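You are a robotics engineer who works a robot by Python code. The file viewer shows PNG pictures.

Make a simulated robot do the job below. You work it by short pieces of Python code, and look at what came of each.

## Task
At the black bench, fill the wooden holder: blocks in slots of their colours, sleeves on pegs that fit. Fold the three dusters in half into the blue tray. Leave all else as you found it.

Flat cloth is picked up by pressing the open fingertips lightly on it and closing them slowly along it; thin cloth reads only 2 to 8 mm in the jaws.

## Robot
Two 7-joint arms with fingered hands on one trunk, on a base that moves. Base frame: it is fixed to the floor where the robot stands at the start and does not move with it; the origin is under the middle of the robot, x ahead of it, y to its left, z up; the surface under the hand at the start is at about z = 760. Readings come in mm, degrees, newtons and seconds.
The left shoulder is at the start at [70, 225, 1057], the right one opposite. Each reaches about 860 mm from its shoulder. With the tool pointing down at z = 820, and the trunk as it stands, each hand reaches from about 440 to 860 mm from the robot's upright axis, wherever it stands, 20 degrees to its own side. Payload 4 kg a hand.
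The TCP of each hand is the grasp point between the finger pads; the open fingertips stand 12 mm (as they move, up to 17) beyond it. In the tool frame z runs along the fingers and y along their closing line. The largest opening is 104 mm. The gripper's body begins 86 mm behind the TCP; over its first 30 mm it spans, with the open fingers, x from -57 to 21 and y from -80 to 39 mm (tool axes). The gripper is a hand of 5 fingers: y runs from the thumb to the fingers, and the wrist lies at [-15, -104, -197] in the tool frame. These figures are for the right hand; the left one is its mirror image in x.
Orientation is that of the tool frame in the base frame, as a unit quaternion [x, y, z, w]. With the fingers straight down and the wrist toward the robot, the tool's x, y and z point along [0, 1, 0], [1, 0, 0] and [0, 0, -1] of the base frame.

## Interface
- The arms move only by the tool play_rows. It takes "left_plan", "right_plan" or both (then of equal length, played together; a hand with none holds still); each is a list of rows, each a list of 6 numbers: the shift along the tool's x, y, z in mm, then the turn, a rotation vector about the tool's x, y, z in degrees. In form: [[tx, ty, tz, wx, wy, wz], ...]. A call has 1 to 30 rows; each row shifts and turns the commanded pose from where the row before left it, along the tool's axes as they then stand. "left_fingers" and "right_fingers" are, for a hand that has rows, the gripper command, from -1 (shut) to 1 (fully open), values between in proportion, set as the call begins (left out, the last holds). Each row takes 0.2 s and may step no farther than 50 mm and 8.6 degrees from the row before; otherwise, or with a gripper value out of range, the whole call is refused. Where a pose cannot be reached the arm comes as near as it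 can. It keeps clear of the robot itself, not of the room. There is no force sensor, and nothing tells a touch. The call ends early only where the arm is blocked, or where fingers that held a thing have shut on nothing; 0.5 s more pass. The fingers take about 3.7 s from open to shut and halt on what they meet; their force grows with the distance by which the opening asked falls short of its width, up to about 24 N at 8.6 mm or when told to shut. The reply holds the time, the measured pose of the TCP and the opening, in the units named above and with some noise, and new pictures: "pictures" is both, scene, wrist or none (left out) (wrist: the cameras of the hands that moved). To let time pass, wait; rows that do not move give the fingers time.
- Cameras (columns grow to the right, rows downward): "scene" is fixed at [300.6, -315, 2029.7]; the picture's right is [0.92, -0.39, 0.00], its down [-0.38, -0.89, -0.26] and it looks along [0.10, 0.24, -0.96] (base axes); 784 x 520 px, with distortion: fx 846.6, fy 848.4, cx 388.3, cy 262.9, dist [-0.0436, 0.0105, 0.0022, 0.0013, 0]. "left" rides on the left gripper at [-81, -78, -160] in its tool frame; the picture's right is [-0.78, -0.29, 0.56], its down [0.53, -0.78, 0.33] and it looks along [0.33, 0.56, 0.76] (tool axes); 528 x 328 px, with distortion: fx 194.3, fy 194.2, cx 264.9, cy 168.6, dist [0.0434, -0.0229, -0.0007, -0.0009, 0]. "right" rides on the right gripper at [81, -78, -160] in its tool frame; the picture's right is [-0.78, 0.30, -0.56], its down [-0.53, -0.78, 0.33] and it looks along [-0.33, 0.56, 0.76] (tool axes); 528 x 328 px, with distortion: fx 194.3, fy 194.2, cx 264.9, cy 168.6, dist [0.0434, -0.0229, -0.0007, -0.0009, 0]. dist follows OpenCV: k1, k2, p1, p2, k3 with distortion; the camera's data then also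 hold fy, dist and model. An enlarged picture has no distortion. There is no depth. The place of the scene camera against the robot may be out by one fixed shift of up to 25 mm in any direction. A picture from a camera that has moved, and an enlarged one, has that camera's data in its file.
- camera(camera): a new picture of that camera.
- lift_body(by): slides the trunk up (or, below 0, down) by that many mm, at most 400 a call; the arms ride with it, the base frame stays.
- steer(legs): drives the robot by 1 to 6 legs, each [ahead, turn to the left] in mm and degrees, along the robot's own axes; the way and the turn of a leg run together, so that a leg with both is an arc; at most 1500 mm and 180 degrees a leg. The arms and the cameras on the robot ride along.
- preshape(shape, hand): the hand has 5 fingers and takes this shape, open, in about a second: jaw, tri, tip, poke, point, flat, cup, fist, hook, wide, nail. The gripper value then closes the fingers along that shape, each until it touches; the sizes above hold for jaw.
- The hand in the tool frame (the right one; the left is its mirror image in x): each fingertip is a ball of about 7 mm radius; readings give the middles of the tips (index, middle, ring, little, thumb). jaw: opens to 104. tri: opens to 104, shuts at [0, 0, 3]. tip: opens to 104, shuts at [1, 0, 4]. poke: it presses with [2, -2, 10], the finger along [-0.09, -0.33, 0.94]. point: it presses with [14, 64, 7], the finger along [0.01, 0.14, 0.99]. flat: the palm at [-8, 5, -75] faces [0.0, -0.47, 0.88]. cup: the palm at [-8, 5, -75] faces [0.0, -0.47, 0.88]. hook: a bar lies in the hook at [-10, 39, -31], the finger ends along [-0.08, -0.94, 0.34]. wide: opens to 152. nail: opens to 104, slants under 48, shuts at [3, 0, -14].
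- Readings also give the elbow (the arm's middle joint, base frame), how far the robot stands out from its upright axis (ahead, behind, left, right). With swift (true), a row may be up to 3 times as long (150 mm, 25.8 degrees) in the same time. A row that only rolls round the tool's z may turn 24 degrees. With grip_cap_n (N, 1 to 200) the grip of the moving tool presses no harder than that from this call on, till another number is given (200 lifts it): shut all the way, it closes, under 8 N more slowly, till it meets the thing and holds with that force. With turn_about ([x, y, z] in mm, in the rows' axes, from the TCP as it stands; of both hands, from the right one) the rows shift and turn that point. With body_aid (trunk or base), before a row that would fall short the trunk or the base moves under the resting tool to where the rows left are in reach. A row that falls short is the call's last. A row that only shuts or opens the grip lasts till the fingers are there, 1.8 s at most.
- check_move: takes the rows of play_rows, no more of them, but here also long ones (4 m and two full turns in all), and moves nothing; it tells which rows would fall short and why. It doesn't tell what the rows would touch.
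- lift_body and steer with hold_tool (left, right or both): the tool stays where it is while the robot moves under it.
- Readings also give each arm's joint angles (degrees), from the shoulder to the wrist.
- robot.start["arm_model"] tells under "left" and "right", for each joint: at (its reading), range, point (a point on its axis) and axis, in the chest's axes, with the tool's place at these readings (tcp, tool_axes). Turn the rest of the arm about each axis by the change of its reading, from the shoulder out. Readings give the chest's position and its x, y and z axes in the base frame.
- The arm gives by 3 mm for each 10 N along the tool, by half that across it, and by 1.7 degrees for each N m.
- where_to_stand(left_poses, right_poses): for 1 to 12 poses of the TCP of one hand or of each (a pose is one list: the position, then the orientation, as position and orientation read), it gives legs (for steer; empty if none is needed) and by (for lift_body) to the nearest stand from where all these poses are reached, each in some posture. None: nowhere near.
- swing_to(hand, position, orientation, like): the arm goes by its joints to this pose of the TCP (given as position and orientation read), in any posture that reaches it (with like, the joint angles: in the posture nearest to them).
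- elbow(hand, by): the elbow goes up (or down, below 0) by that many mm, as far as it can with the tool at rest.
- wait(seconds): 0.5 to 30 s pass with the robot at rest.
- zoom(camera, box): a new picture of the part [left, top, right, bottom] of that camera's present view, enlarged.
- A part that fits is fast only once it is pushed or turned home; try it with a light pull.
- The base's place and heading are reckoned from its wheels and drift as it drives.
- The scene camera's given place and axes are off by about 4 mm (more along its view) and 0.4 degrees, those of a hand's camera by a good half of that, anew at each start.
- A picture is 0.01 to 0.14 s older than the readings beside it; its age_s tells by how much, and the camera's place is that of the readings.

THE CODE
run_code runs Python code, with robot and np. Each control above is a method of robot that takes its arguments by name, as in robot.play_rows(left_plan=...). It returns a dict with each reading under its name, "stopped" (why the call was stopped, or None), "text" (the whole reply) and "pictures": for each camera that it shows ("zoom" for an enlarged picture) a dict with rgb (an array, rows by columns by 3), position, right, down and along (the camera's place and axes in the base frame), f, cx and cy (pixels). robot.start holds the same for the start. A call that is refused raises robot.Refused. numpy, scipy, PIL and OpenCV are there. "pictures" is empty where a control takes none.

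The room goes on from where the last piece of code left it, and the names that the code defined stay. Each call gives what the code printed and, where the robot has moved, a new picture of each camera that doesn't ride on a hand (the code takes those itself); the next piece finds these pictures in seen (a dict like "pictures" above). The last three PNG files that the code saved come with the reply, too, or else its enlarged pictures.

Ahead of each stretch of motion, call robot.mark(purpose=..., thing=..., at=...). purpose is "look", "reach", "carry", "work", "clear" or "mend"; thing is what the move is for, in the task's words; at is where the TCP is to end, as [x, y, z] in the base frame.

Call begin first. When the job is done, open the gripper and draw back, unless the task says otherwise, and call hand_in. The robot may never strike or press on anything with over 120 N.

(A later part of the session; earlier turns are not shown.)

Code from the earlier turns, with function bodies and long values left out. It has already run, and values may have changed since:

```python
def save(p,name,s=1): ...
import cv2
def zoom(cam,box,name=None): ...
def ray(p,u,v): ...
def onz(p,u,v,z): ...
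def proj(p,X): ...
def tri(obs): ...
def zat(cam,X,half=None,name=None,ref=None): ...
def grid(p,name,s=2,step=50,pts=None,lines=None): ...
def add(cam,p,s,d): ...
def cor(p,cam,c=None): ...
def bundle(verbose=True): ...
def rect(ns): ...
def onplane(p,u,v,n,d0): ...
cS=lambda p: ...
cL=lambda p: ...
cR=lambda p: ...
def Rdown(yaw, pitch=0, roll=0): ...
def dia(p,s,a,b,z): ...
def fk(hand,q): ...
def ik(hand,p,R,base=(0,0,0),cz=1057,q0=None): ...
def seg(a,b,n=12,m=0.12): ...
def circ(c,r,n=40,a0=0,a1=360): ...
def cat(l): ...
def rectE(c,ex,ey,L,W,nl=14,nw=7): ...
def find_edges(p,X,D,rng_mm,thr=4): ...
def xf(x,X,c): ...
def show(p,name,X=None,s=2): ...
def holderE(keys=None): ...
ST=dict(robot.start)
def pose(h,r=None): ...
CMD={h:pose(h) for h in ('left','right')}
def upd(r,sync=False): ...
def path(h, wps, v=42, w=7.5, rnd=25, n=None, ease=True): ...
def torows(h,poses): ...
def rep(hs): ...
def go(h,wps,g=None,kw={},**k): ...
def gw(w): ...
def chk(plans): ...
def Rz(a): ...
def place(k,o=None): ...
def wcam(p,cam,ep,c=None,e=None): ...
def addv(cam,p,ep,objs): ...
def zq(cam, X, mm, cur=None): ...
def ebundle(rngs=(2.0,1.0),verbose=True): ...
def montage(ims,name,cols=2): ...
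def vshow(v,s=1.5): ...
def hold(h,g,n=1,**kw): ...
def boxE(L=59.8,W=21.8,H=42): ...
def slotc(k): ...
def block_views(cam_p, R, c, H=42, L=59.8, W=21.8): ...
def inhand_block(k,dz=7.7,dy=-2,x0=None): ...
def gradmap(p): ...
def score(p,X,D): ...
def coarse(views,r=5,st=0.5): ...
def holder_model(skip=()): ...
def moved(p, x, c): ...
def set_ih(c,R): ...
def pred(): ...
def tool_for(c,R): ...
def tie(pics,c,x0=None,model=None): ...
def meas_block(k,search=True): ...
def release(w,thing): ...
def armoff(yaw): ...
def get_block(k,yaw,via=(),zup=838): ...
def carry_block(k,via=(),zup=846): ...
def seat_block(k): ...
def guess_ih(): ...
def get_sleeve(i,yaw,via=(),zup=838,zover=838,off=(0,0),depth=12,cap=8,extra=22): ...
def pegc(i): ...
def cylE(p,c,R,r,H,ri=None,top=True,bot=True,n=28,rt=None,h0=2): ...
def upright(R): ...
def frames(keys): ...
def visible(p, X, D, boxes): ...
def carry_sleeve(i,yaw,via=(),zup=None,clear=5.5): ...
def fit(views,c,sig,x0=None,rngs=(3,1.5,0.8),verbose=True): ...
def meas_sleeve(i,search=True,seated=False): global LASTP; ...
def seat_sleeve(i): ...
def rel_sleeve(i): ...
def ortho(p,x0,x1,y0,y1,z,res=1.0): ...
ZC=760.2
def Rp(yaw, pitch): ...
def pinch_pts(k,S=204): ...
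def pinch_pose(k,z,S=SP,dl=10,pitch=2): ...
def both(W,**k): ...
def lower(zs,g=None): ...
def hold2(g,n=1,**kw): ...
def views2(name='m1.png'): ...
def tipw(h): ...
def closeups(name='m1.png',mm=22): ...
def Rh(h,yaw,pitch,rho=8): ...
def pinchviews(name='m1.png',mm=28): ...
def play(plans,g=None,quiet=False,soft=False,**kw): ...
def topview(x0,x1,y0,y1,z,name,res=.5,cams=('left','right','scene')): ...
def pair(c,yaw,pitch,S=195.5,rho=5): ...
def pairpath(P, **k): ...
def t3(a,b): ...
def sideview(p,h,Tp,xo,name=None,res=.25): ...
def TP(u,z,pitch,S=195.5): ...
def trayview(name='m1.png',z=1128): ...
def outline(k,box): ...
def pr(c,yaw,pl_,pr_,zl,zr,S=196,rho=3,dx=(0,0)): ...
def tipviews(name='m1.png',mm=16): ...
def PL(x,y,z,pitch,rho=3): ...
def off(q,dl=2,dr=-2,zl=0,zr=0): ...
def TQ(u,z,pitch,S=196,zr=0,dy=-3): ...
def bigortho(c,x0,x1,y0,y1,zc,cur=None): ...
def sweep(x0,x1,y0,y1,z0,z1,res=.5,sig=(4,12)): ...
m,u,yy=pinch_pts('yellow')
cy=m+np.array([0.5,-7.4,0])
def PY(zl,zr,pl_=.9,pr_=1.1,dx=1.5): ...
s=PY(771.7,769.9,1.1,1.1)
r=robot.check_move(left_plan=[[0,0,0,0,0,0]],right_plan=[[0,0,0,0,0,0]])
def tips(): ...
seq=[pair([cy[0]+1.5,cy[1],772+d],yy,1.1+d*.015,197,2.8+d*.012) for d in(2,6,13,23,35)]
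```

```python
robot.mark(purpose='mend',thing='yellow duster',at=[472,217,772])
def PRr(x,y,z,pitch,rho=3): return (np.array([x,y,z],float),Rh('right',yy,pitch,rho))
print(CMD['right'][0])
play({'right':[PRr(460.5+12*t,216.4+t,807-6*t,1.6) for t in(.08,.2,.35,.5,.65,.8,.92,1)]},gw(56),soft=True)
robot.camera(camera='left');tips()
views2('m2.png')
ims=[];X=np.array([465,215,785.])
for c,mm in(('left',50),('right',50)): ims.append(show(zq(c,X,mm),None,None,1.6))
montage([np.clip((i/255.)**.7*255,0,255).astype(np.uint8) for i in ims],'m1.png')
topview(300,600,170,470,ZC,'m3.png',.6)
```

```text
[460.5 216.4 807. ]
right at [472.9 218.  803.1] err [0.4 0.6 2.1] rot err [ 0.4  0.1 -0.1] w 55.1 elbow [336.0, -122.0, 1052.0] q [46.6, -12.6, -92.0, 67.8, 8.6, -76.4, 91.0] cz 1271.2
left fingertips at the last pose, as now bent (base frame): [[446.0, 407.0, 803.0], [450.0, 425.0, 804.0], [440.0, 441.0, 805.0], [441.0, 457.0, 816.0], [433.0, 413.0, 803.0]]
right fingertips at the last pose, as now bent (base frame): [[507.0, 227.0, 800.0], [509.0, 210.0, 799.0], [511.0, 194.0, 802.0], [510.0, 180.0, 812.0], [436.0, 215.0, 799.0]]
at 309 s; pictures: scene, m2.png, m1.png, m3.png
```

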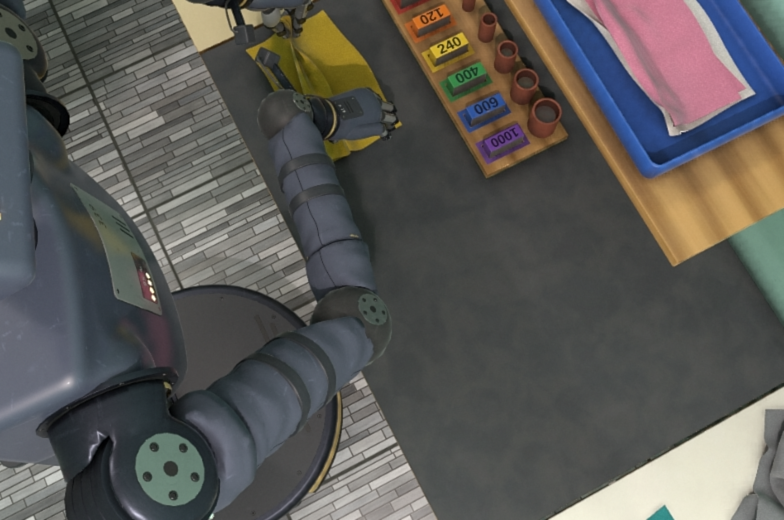

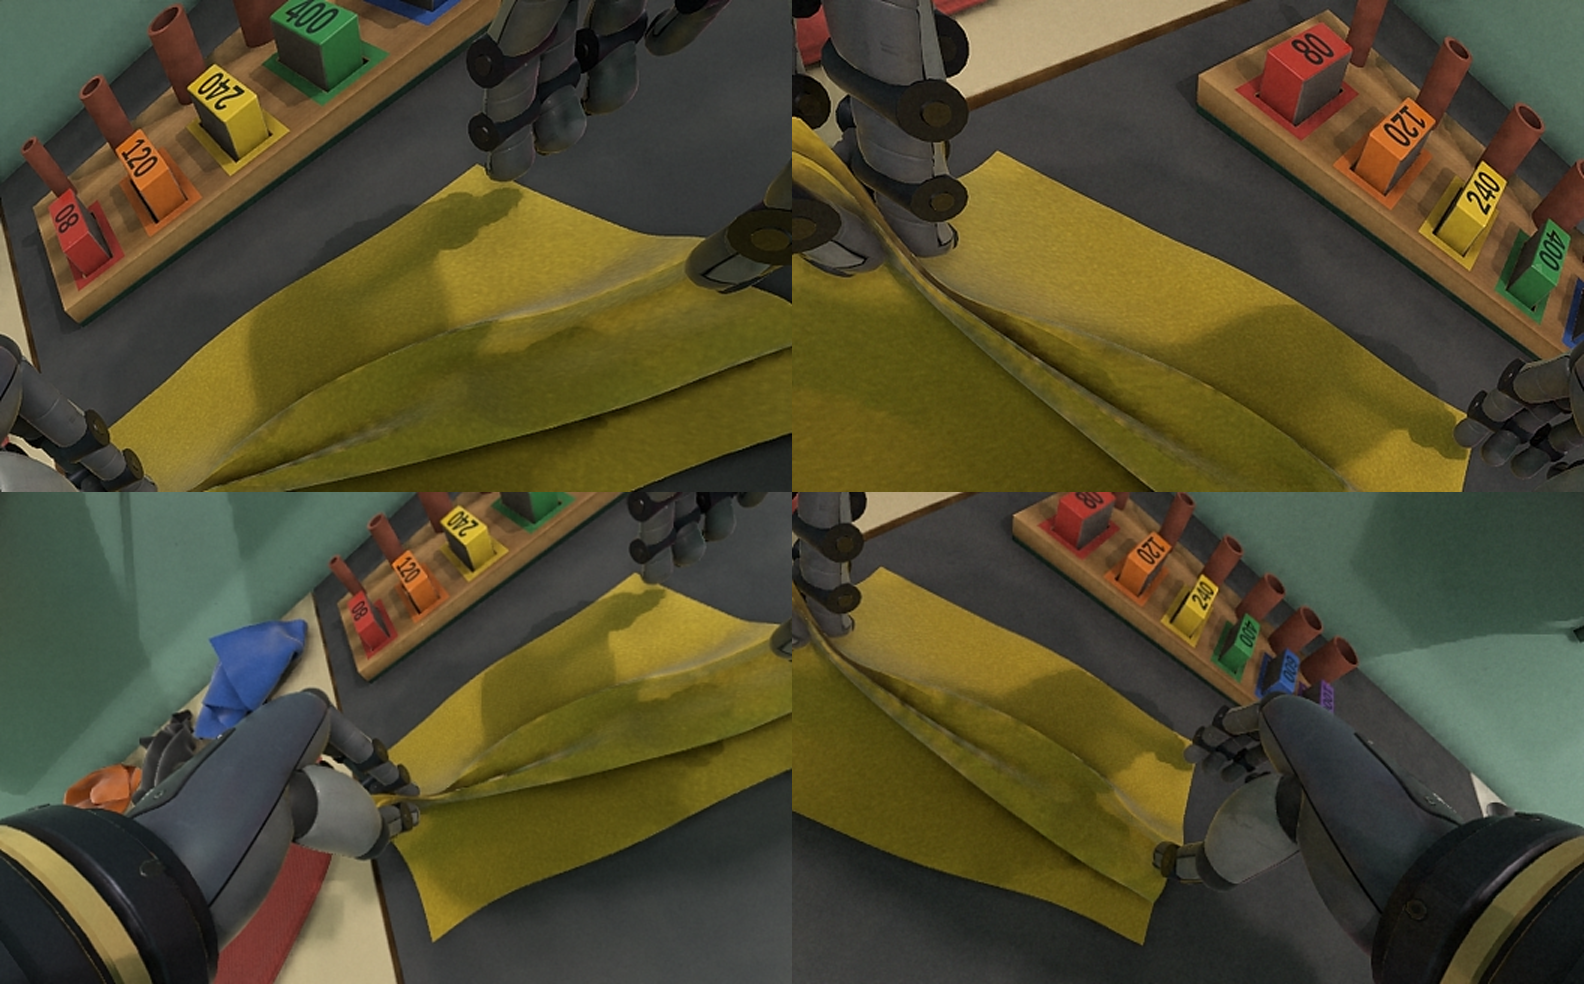

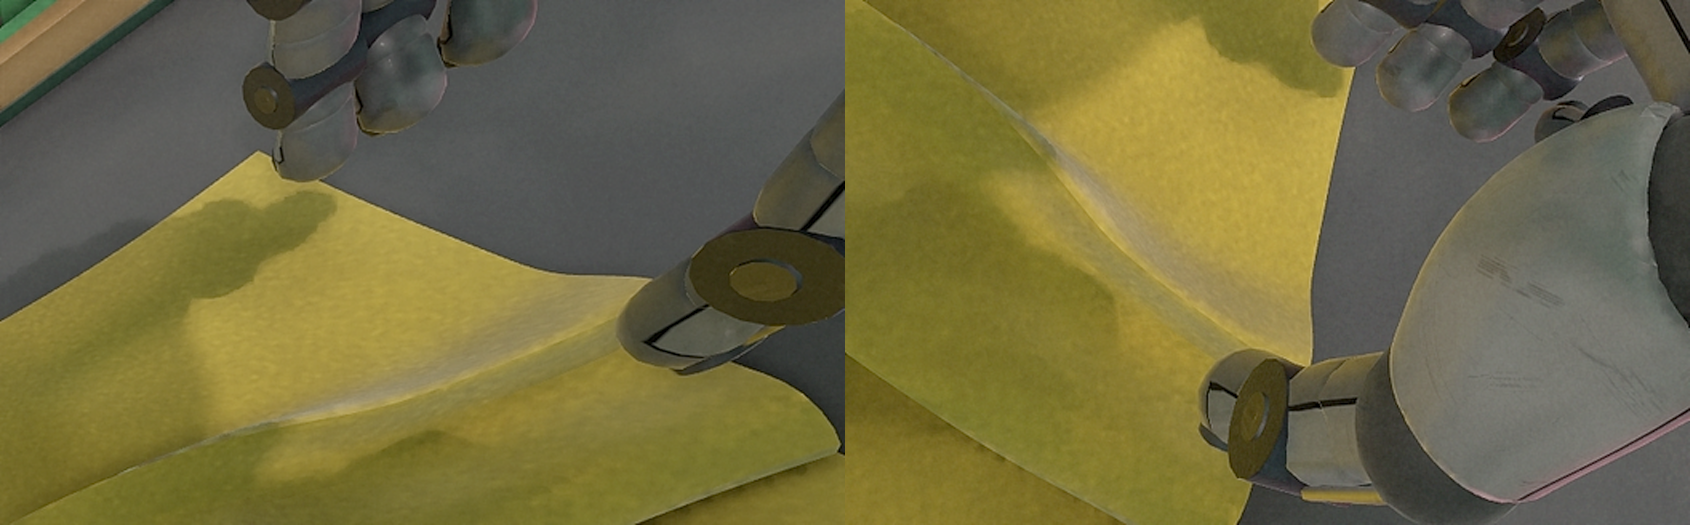

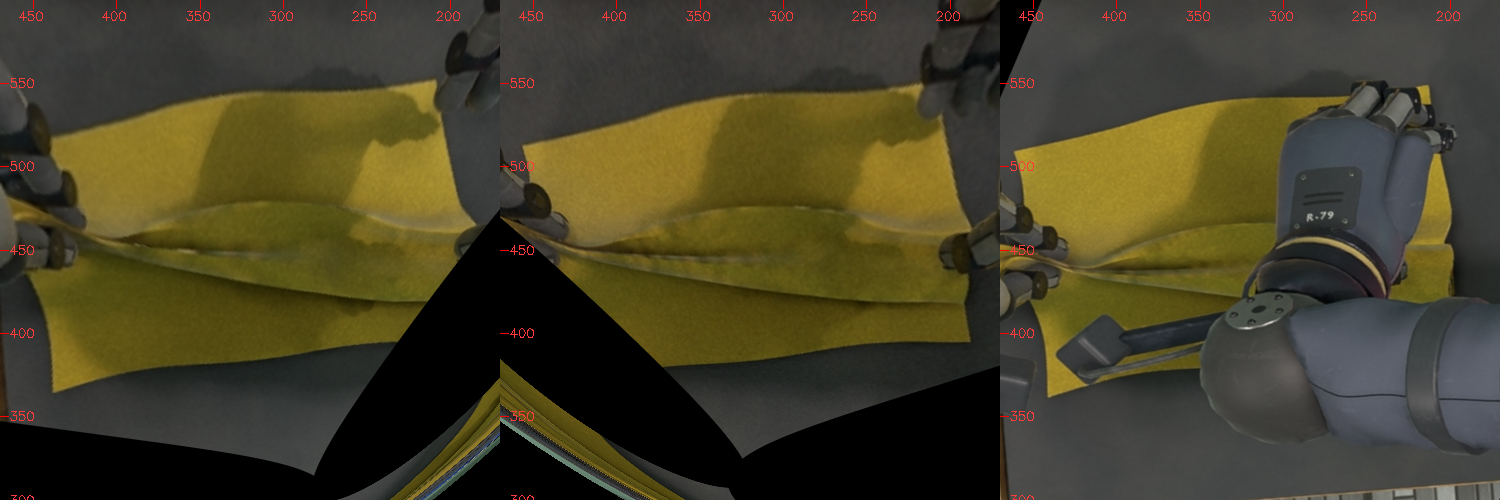

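```python
p,R=CMD['left'];ts=(.06,.16,.3,.46,.62,.78,.92,1)
pl={'left':[(p+np.array([6*t,-14*t*t,80*t]),R) for t in ts],'right':[PRr(472.5,217.4,801+8*t,1.4) for t in ts]}
play(pl,soft=True)
robot.camera(camera='left')
views2('m2.png')
ims=[];X=np.array([460,235,775.])
for c,mm in(('left',55),('right',55)): ims.append(show(zq(c,X,mm),None,None,1.6))
montage([np.clip((i/255.)**.7*255,0,255).astype(np.uint8) for i in ims],'m1.png')
topview(300,600,170,470,ZC,'m3.png',.6);
```

```text
left at [449.9 399.7 886.5] err [ 0.4  1.1 -0.5] rot err [ 0.2 -0.  -0. ] w 0.0 elbow [106.0, 552.0, 1234.0] q [34.8, 84.5, -70.1, 117.1, 28.5, -35.1, 67.8] cz 1271.2
right at [473.3 218.6 810.3] err [0.8 1.2 1.3] rot err [ 0.4 -0.1 -0.1] w 55.1 elbow [338.0, -123.0, 1054.0] q [47.0, -12.5, -91.5, 68.9, 8.9, -77.3, 90.6] cz 1271.2
at 311 s; pictures: scene, m2.png, m1.png, m3.png
```

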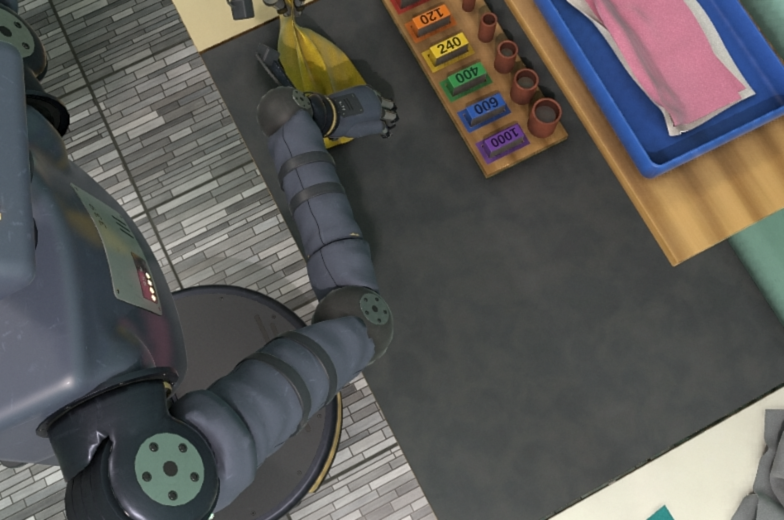

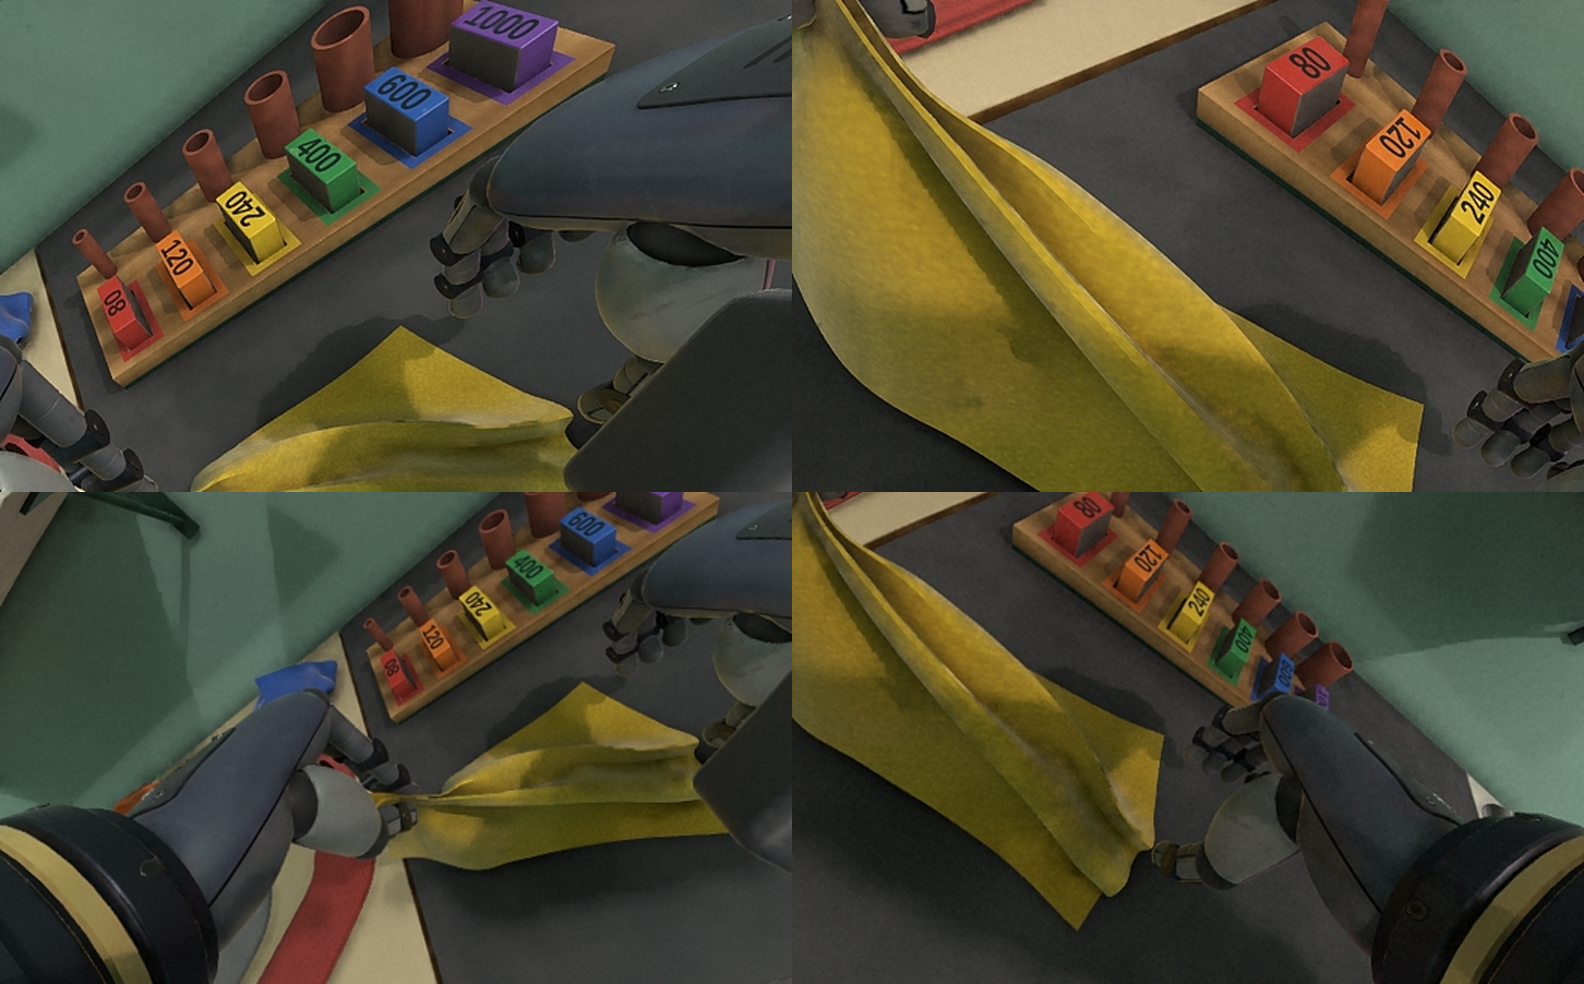

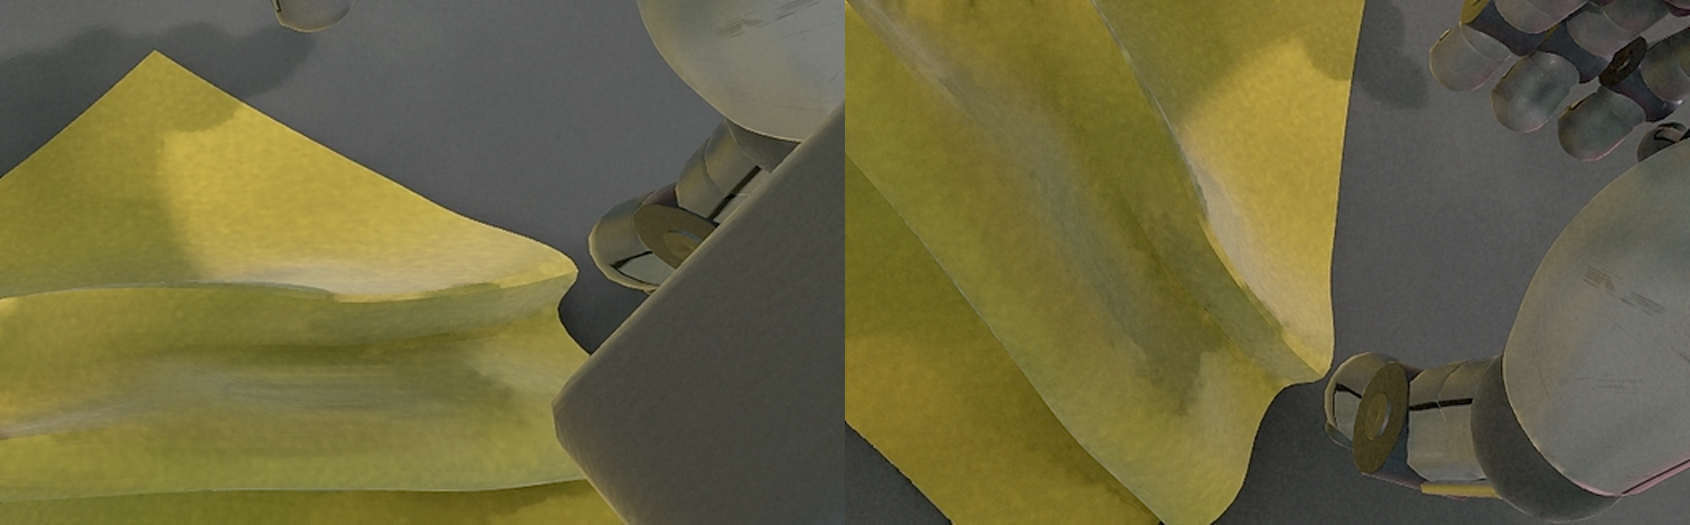

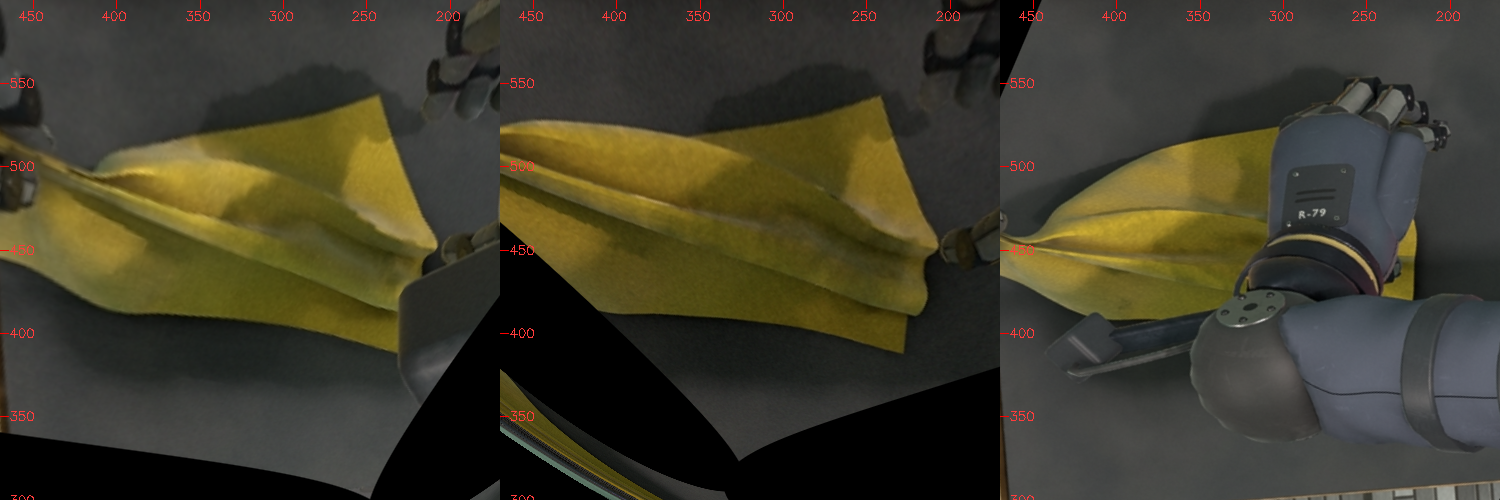

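```python
import time
def thumb_at(x,y,z,pitch,w,h='right',yaw=None):
    R=Rh(h,yy if yaw is None else yaw,pitch,3);return (np.array([x,y,z],float)-R@np.array([0,-(w/2+7.5),2.6]),R)
a=path('right',[(*thumb_at(404,240,800,14,90),14),(*thumb_at(401,247,778,19,90),9),(*thumb_at(401,247,765.2,19,90),4)],rnd=12)
b=[thumb_at(401-60*t,247,765.2,19,90) for t in np.linspace(.1,1,10)]
print(len(a),[np.round(q[0]) for q in a]);chk({'right':a+b})
topview(370,560,195,320,ZC,'m3.png',.3,('left','right'));
```

```text
9 [array([469., 223., 810.]), array([461., 234., 813.]), array([454., 244., 814.]), array([452., 247., 807.]), array([450., 250., 799.]), array([450., 251., 794.]), array([450., 251., 791.]), array([450., 251., 787.]), array([450., 251., 785.])]
right hand would fall short: row 2, 3, 4, 5, 6, 19 (row 2: the arm would meet the robot's body; short by 6.0 mm and 3.0 degrees; no clear posture reaches the last pose from here; it does with the base -100.0 mm ahead and 0.0 to the left and the trunk moved by -300.0; it does with the tool turned by [18.0, 23.0, 8.0] degrees about the base axes; with body_aid the robot looks for a place from which the rows are in reach)
right fingertips at the last pose, as now bent (base frame): [[423.0, 261.0, 794.0], [425.0, 244.0, 794.0], [427.0, 228.0, 796.0], [423.0, 213.0, 805.0], [356.0, 249.0, 772.0]]
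at 311 s; pictures: scene, m3.png
```

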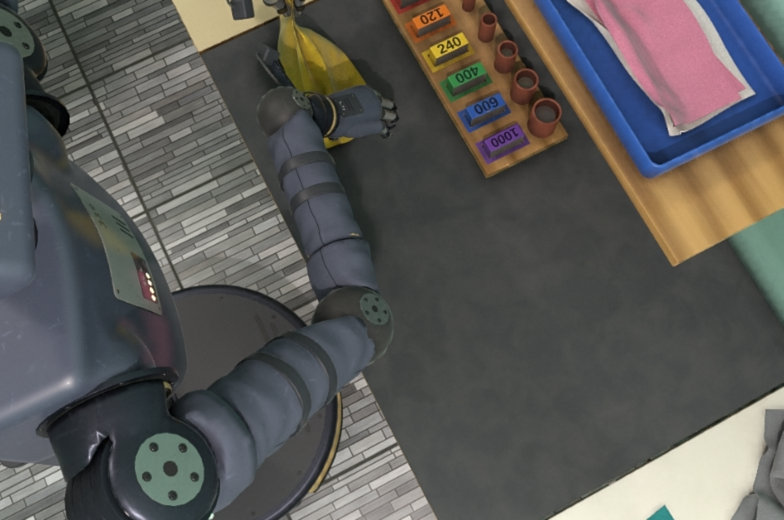

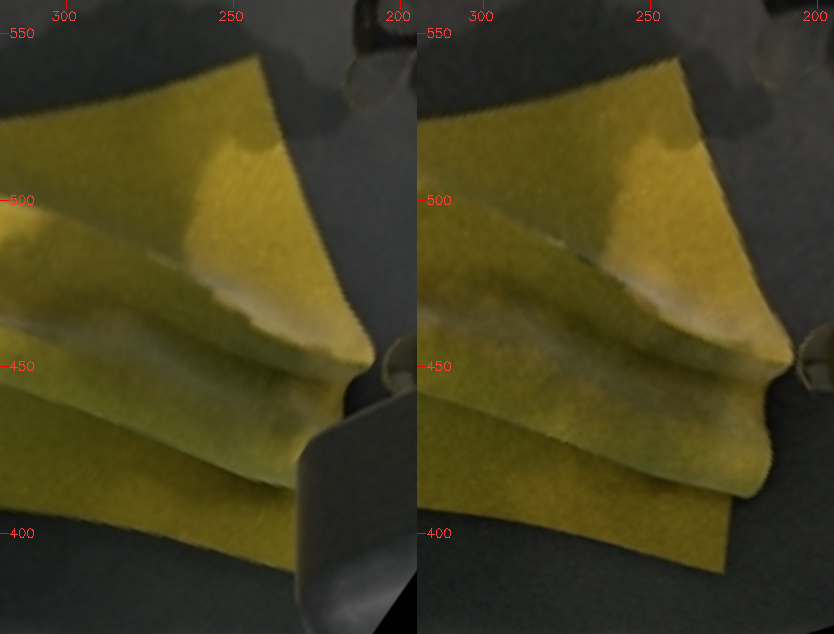

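```python
def profiles(ycs,x0,x1,z0,z1,name='m1.png',half=8,sig=(3,6),k=6):
    rows=[]
    zs,S,xs,ys=sweep(x0,x1,min(ycs)-half,max(ycs)+half,z0,z1,sig=sig)
    for yc in ycs:
        A=S[:,:,np.argmin(abs(ys-yc))][::-1,::-1];im=cv2.resize((np.clip(A,0,1)**2*255).astype(np.uint8),((x1-x0)*k,(z1-z0)*k),interpolation=cv2.INTER_LINEAR);im=cv2.cvtColor(im,cv2.COLOR_GRAY2RGB);H=im.shape[0]
        for x in range(int(np.ceil(x0/20)*20),x1,20): cv2.putText(im,str(x),((x-x0)*k-12,H-4),0,.45,(255,200,0),1);cv2.line(im,((x-x0)*k,H-22),((x-x0)*k,H-16),(255,200,0),1)
        for z in range(int(np.ceil(z0/10)*10),z1,10): cv2.putText(im,str(z),(0,(z1-z)*k+4),0,.45,(255,200,0),1)
        cv2.putText(im,'y=%d'%yc,(im.shape[1]-90,20),0,.6,(0,255,0),1);rows.append(im)
    montage(rows,name)
profiles((236,248,260,275),375,545,750,810,k=5)
for yw in(5,12,20):
    q=[(np.array([452,246,790.]),Rh('right',yw,1,3)),(np.array([445,246,772.]),Rh('right',yw,1,3))];print(yw);chk({'right':q})
```

```text
5
right hand would fall short: row 1 (row 1: the arm would meet the robot's body; short by 26.0 mm and 0.0 degrees; the last pose is in reach with the trunk moved by -100.0 mm; with body_aid the robot looks for a place from which the rows are in reach)
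right fingertips at the last pose, as now bent (base frame): [[480.0, 256.0, 771.0], [481.0, 239.0, 770.0], [483.0, 223.0, 772.0], [482.0, 208.0, 782.0], [408.0, 244.0, 770.0]]
12
right hand would fall short: row 1, 2 (row 1: the arm would meet the robot's body; short by 16.0 mm and 3.0 degrees; the last pose is in reach with the trunk moved by -50.0 mm; with body_aid the robot looks for a place from which the rows are in reach)
right fingertips at the last pose, as now bent (base frame): [[478.0, 260.0, 771.0], [482.0, 243.0, 770.0], [486.0, 228.0, 772.0], [487.0, 213.0, 782.0], [409.0, 239.0, 770.0]]
20
every row is in reach
right fingertips at the last pose, as now bent (base frame): [[476.0, 265.0, 771.0], [482.0, 249.0, 770.0], [488.0, 234.0, 772.0], [491.0, 219.0, 782.0], [410.0, 234.0, 770.0]]
at 311 s; pictures: scene, m1.png
```

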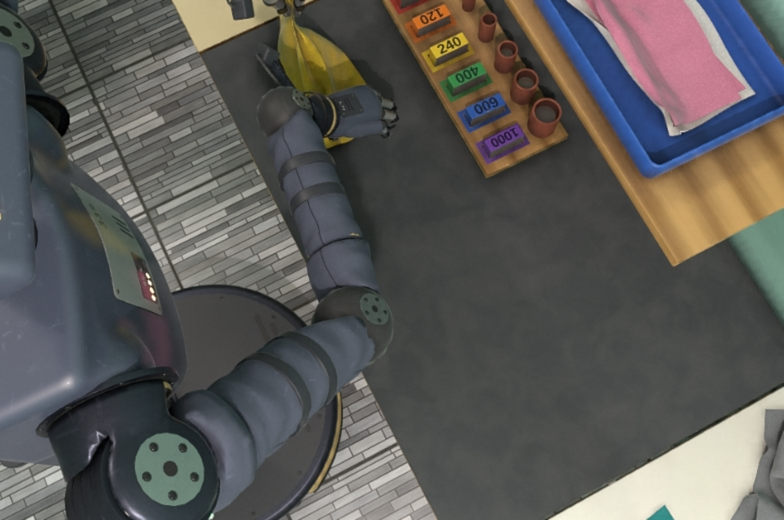

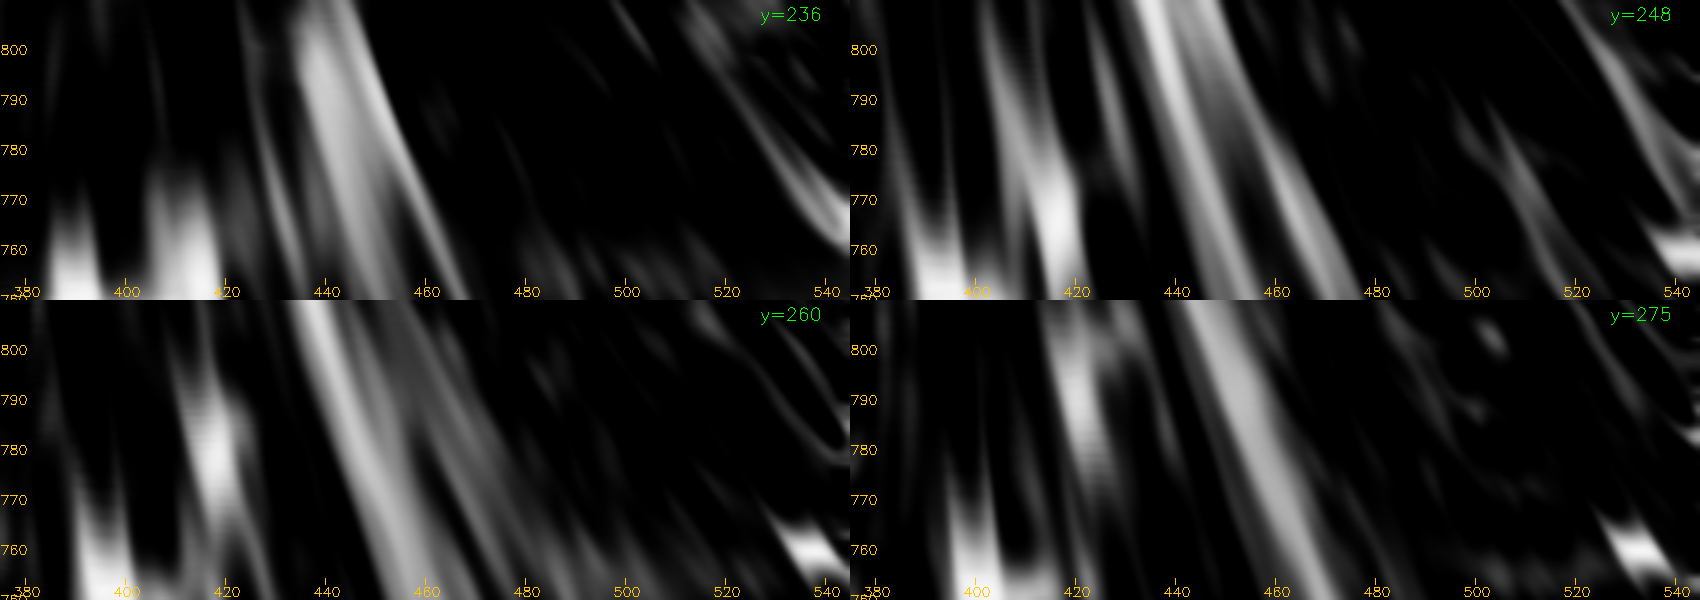

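```python
R20=Rh('right',19,-1.,3)
c0=np.array([456.,249.,0]);dv=np.array([44.,-18.,0])
a=path('right',[(c0+[3,-6,803],R20,12),(c0+[0,0,790],R20,9),(c0+[0,0,776],R20,7),(c0+[0,0,771.6],R20,3)],rnd=10)
ts=(.04,.13,.25,.38,.51,.64,.77,.88,.96,1)
b=[(c0+dv*t+[0,0,771.6-1.0*t],Rh('right',19,-1+1.2*t,3)) for t in ts]
chk({'right':a+b})
play({'right':a},gw(61),soft=True);print(tipw('right').round(1))
topview(370,560,195,320,ZC,'m3.png',.3,('left','right'));pinchviews('m1.png',50)
```

```text
right hand would fall short: row 6, 7 (row 6: the arm would meet the robot's body; short by 5.0 mm and 0.0 degrees; another posture of the arm reaches the last pose; with body_aid the robot looks for a place from which the rows are in reach)
right fingertips at the last pose, as now bent (base frame): [[531.0, 249.0, 769.0], [537.0, 233.0, 768.0], [543.0, 218.0, 770.0], [546.0, 203.0, 780.0], [465.0, 220.0, 769.0]]
right at [456.  249.9 789.2] err [ 0.   0.9 17.6] rot err [ 0.2 -0.2 -0. ] w 61.4 elbow [338.0, -108.0, 1062.0] q [48.4, -15.2, -95.7, 62.9, 15.1, -65.3, 81.1] cz 1271.4
[[488.7 267.4 785.5]
 [495.8 251.9 784.5]
 [501.3 236.6 786. ]
 [504.7 221.9 797.3]
 [419.8 237.8 786.5]]
at 312 s; pictures: scene, m3.png, m1.png
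```

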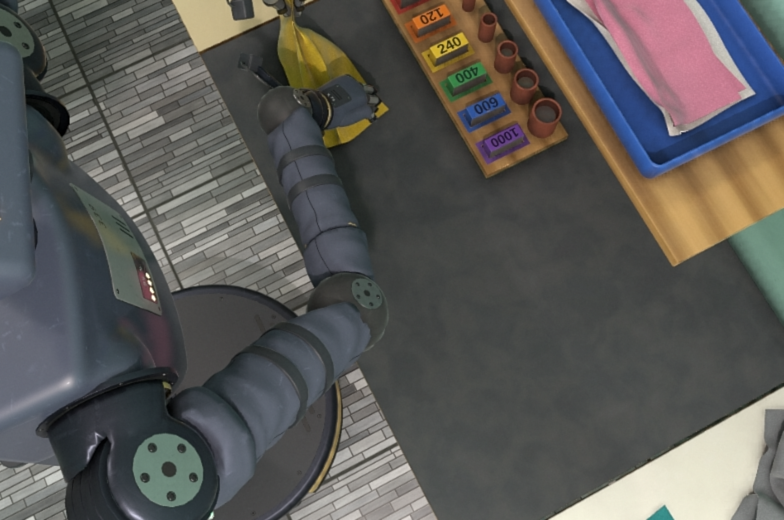

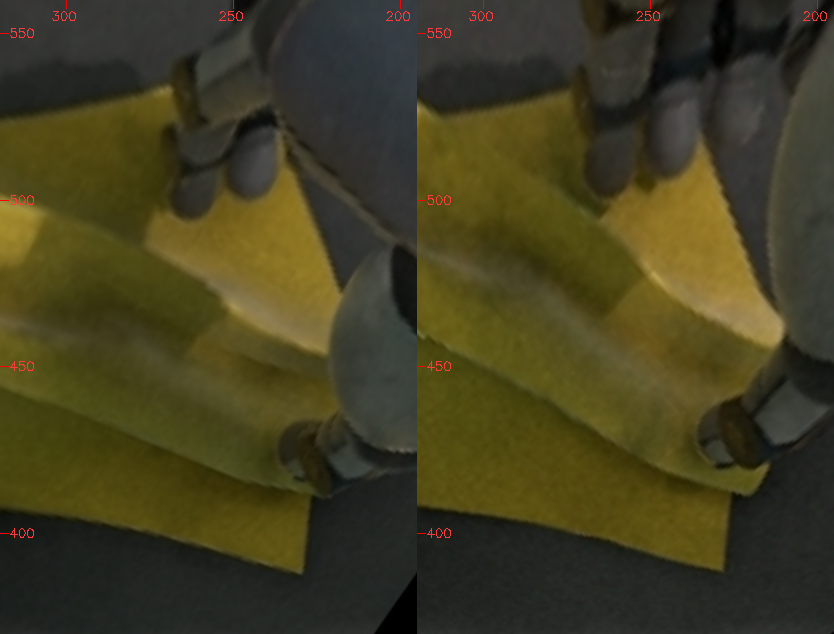

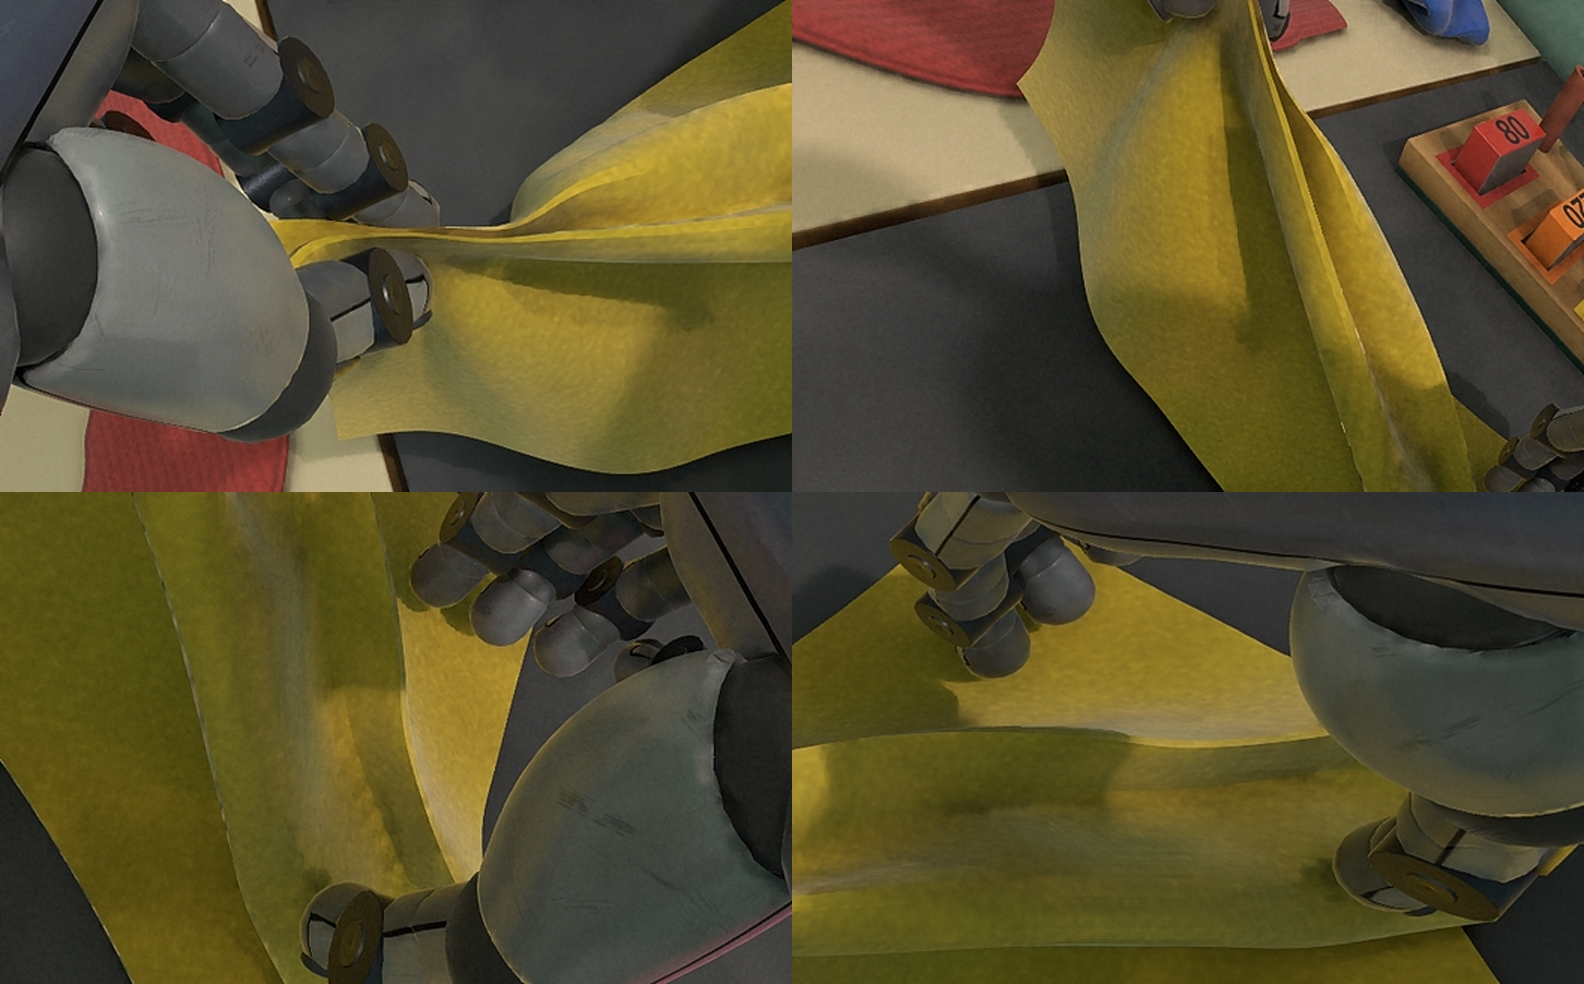

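```python
print(ST['text'][-700:]) if False else None
r=upd(robot.lift_body(by=-100,hold_tool='both'));print(r['stopped']);print(r['text'][:200])
pl0=CMD['left'];CMD['right']=pose('right');CMD['left']=pose('left');print(pl0[0]);rep(['left','right']);tips()
for yw in(19,5,0):
    print(yw);chk({'right':[(np.array([456,247,780.]),Rh('right',(19+yw)/2,0,3)),(np.array([452,245,772.]),Rh('right',yw,0,3))]})
```

```text
None
time_s: 314.1
left_position: [450.1, 399.2, 887.0]
left_orientation: [0.676, 0.736, -0.007, 0.029]
left_grip_width: 0.0
left_shape: jaw
left_fingertips: [[-6.4, 1.8, 4.3], [11.0, 7.5, 2.5], [27.2, -1.
[449.5 398.6 887. ]
left at [450.1 399.2 887. ] err [0. 0. 0.] rot err [0. 0. 0.] w 0.0 elbow [78.0, 555.0, 1177.0] q [43.9, 92.9, -64.2, 125.8, 49.3, -42.8, 55.0] cz 1171.9
right at [456.9 250.2 789.5] err [0. 0. 0.] rot err [0. 0. 0.] w 61.4 elbow [369.0, -118.0, 995.0] q [56.2, -13.0, -89.7, 77.5, 21.4, -78.6, 78.6] cz 1171.9
left fingertips at the last pose, as now bent (base frame): [[452.0, 393.0, 883.0], [456.0, 411.0, 884.0], [446.0, 427.0, 885.0], [447.0, 443.0, 896.0], [440.0, 399.0, 883.0]]
right fingertips at the last pose, as now bent (base frame): [[489.0, 268.0, 785.0], [495.0, 252.0, 784.0], [501.0, 237.0, 786.0], [505.0, 222.0, 797.0], [420.0, 238.0, 787.0]]
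19
every row is in reach
right fingertips at the last pose, as now bent (base frame): [[484.0, 262.0, 768.0], [491.0, 247.0, 767.0], [496.0, 231.0, 769.0], [500.0, 216.0, 780.0], [415.0, 232.0, 769.0]]
5
every row is in reach
right fingertips at the last pose, as now bent (base frame): [[487.0, 254.0, 768.0], [490.0, 237.0, 767.0], [491.0, 221.0, 769.0], [492.0, 205.0, 780.0], [413.0, 241.0, 769.0]]
0
right hand would fall short: row 2 (row 2: the arm would meet the robot's body; short by 4.0 mm and 4.0 degrees; the last pose is in reach with the trunk moved by -50.0 mm; with body_aid the robot looks for a place from which the rows are in reach)
right fingertips at the last pose, as now bent (base frame): [[488.0, 251.0, 768.0], [489.0, 234.0, 767.0], [489.0, 218.0, 769.0], [488.0, 202.0, 780.0], [413.0, 245.0, 769.0]]
at 314 s; pictures: scene
```

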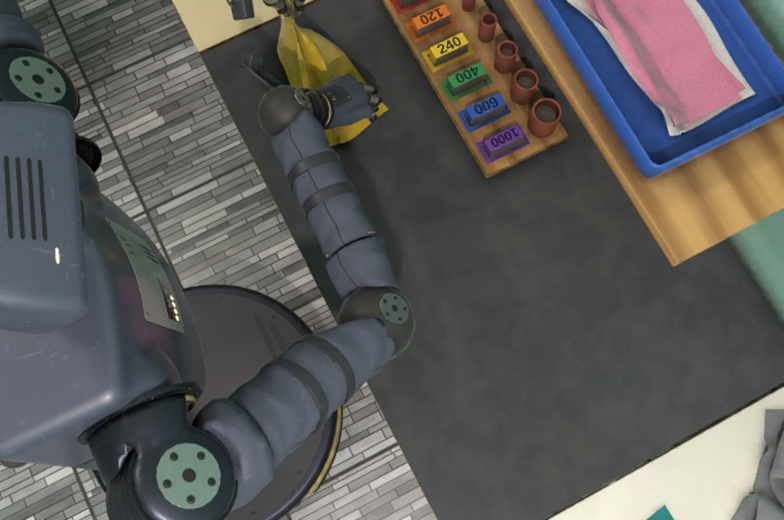

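```python
c0=np.array([457.,247.,0]);dv=np.array([44.,-16.,0])
a=[(c0+[0,1.5,785],Rh('right',16,-1,3)),(c0+[0,.3,778.5],Rh('right',13,-1,3)),(c0+[0,0,774],Rh('right',12,-1,3)),(c0+[0,0,772],Rh('right',12,-1,3))]
play({'right':a},soft=True);print(tipw('right').round(1))
ts=(.04,.13,.25,.38,.51,.64,.77,.88,.96,1);p,R=CMD['left']
z0=772-max(0,1.6-(pose('right')[0][2]-772-1.0)) if False else 771.6
b=[(c0+dv*t+[0,0,z0-.8*t],Rh('right',12,-1+1.2*t,3)) for t in ts]
play({'right':b,'left':[(p+np.array([16,-16,0])*t,R) for t in ts]},soft=True);print(tipw('right').round(1))
topview(370,620,180,330,ZC,'m3.png',.33,('left','right'));pinchviews('m1.png',55)
```

```text
right at [456.4 247.  773.7] err [-0.6  0.   1.7] rot err [ 0.1  0.1 -0.1] w 61.4 elbow [358.0, -109.0, 986.0] q [53.7, -14.8, -89.8, 74.3, 18.4, -81.4, 84.0] cz 1172.0
[[490.9 260.3 769.7]
 [496.1 244.  768.8]
 [499.7 228.2 770.3]
 [501.3 213.2 781.6]
 [419.  239.5 771.2]]
right at [497.8 232.3 773.3] err [-3.2  1.3  2.5] rot err [-0.1  0.4  0.2] w 53.0 elbow [367.0, -122.0, 991.0] q [55.2, -12.3, -87.8, 71.4, 19.3, -76.8, 80.1] cz 1172.0
left at [464.9 382.9 886.9] err [-1.2 -0.3 -0.1] rot err [0. 0. 0.] w 0.0 elbow [97.0, 555.0, 1159.0] q [44.7, 88.3, -62.9, 125.1, 48.3, -47.2, 55.9] cz 1172.0
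[[526.7 245.  770.5]
 [533.2 228.9 769.4]
 [535.  212.6 770.6]
 [540.8 198.1 782.8]
 [462.7 225.8 770.3]]
at 318 s; pictures: scene, m3.png, m1.png
```

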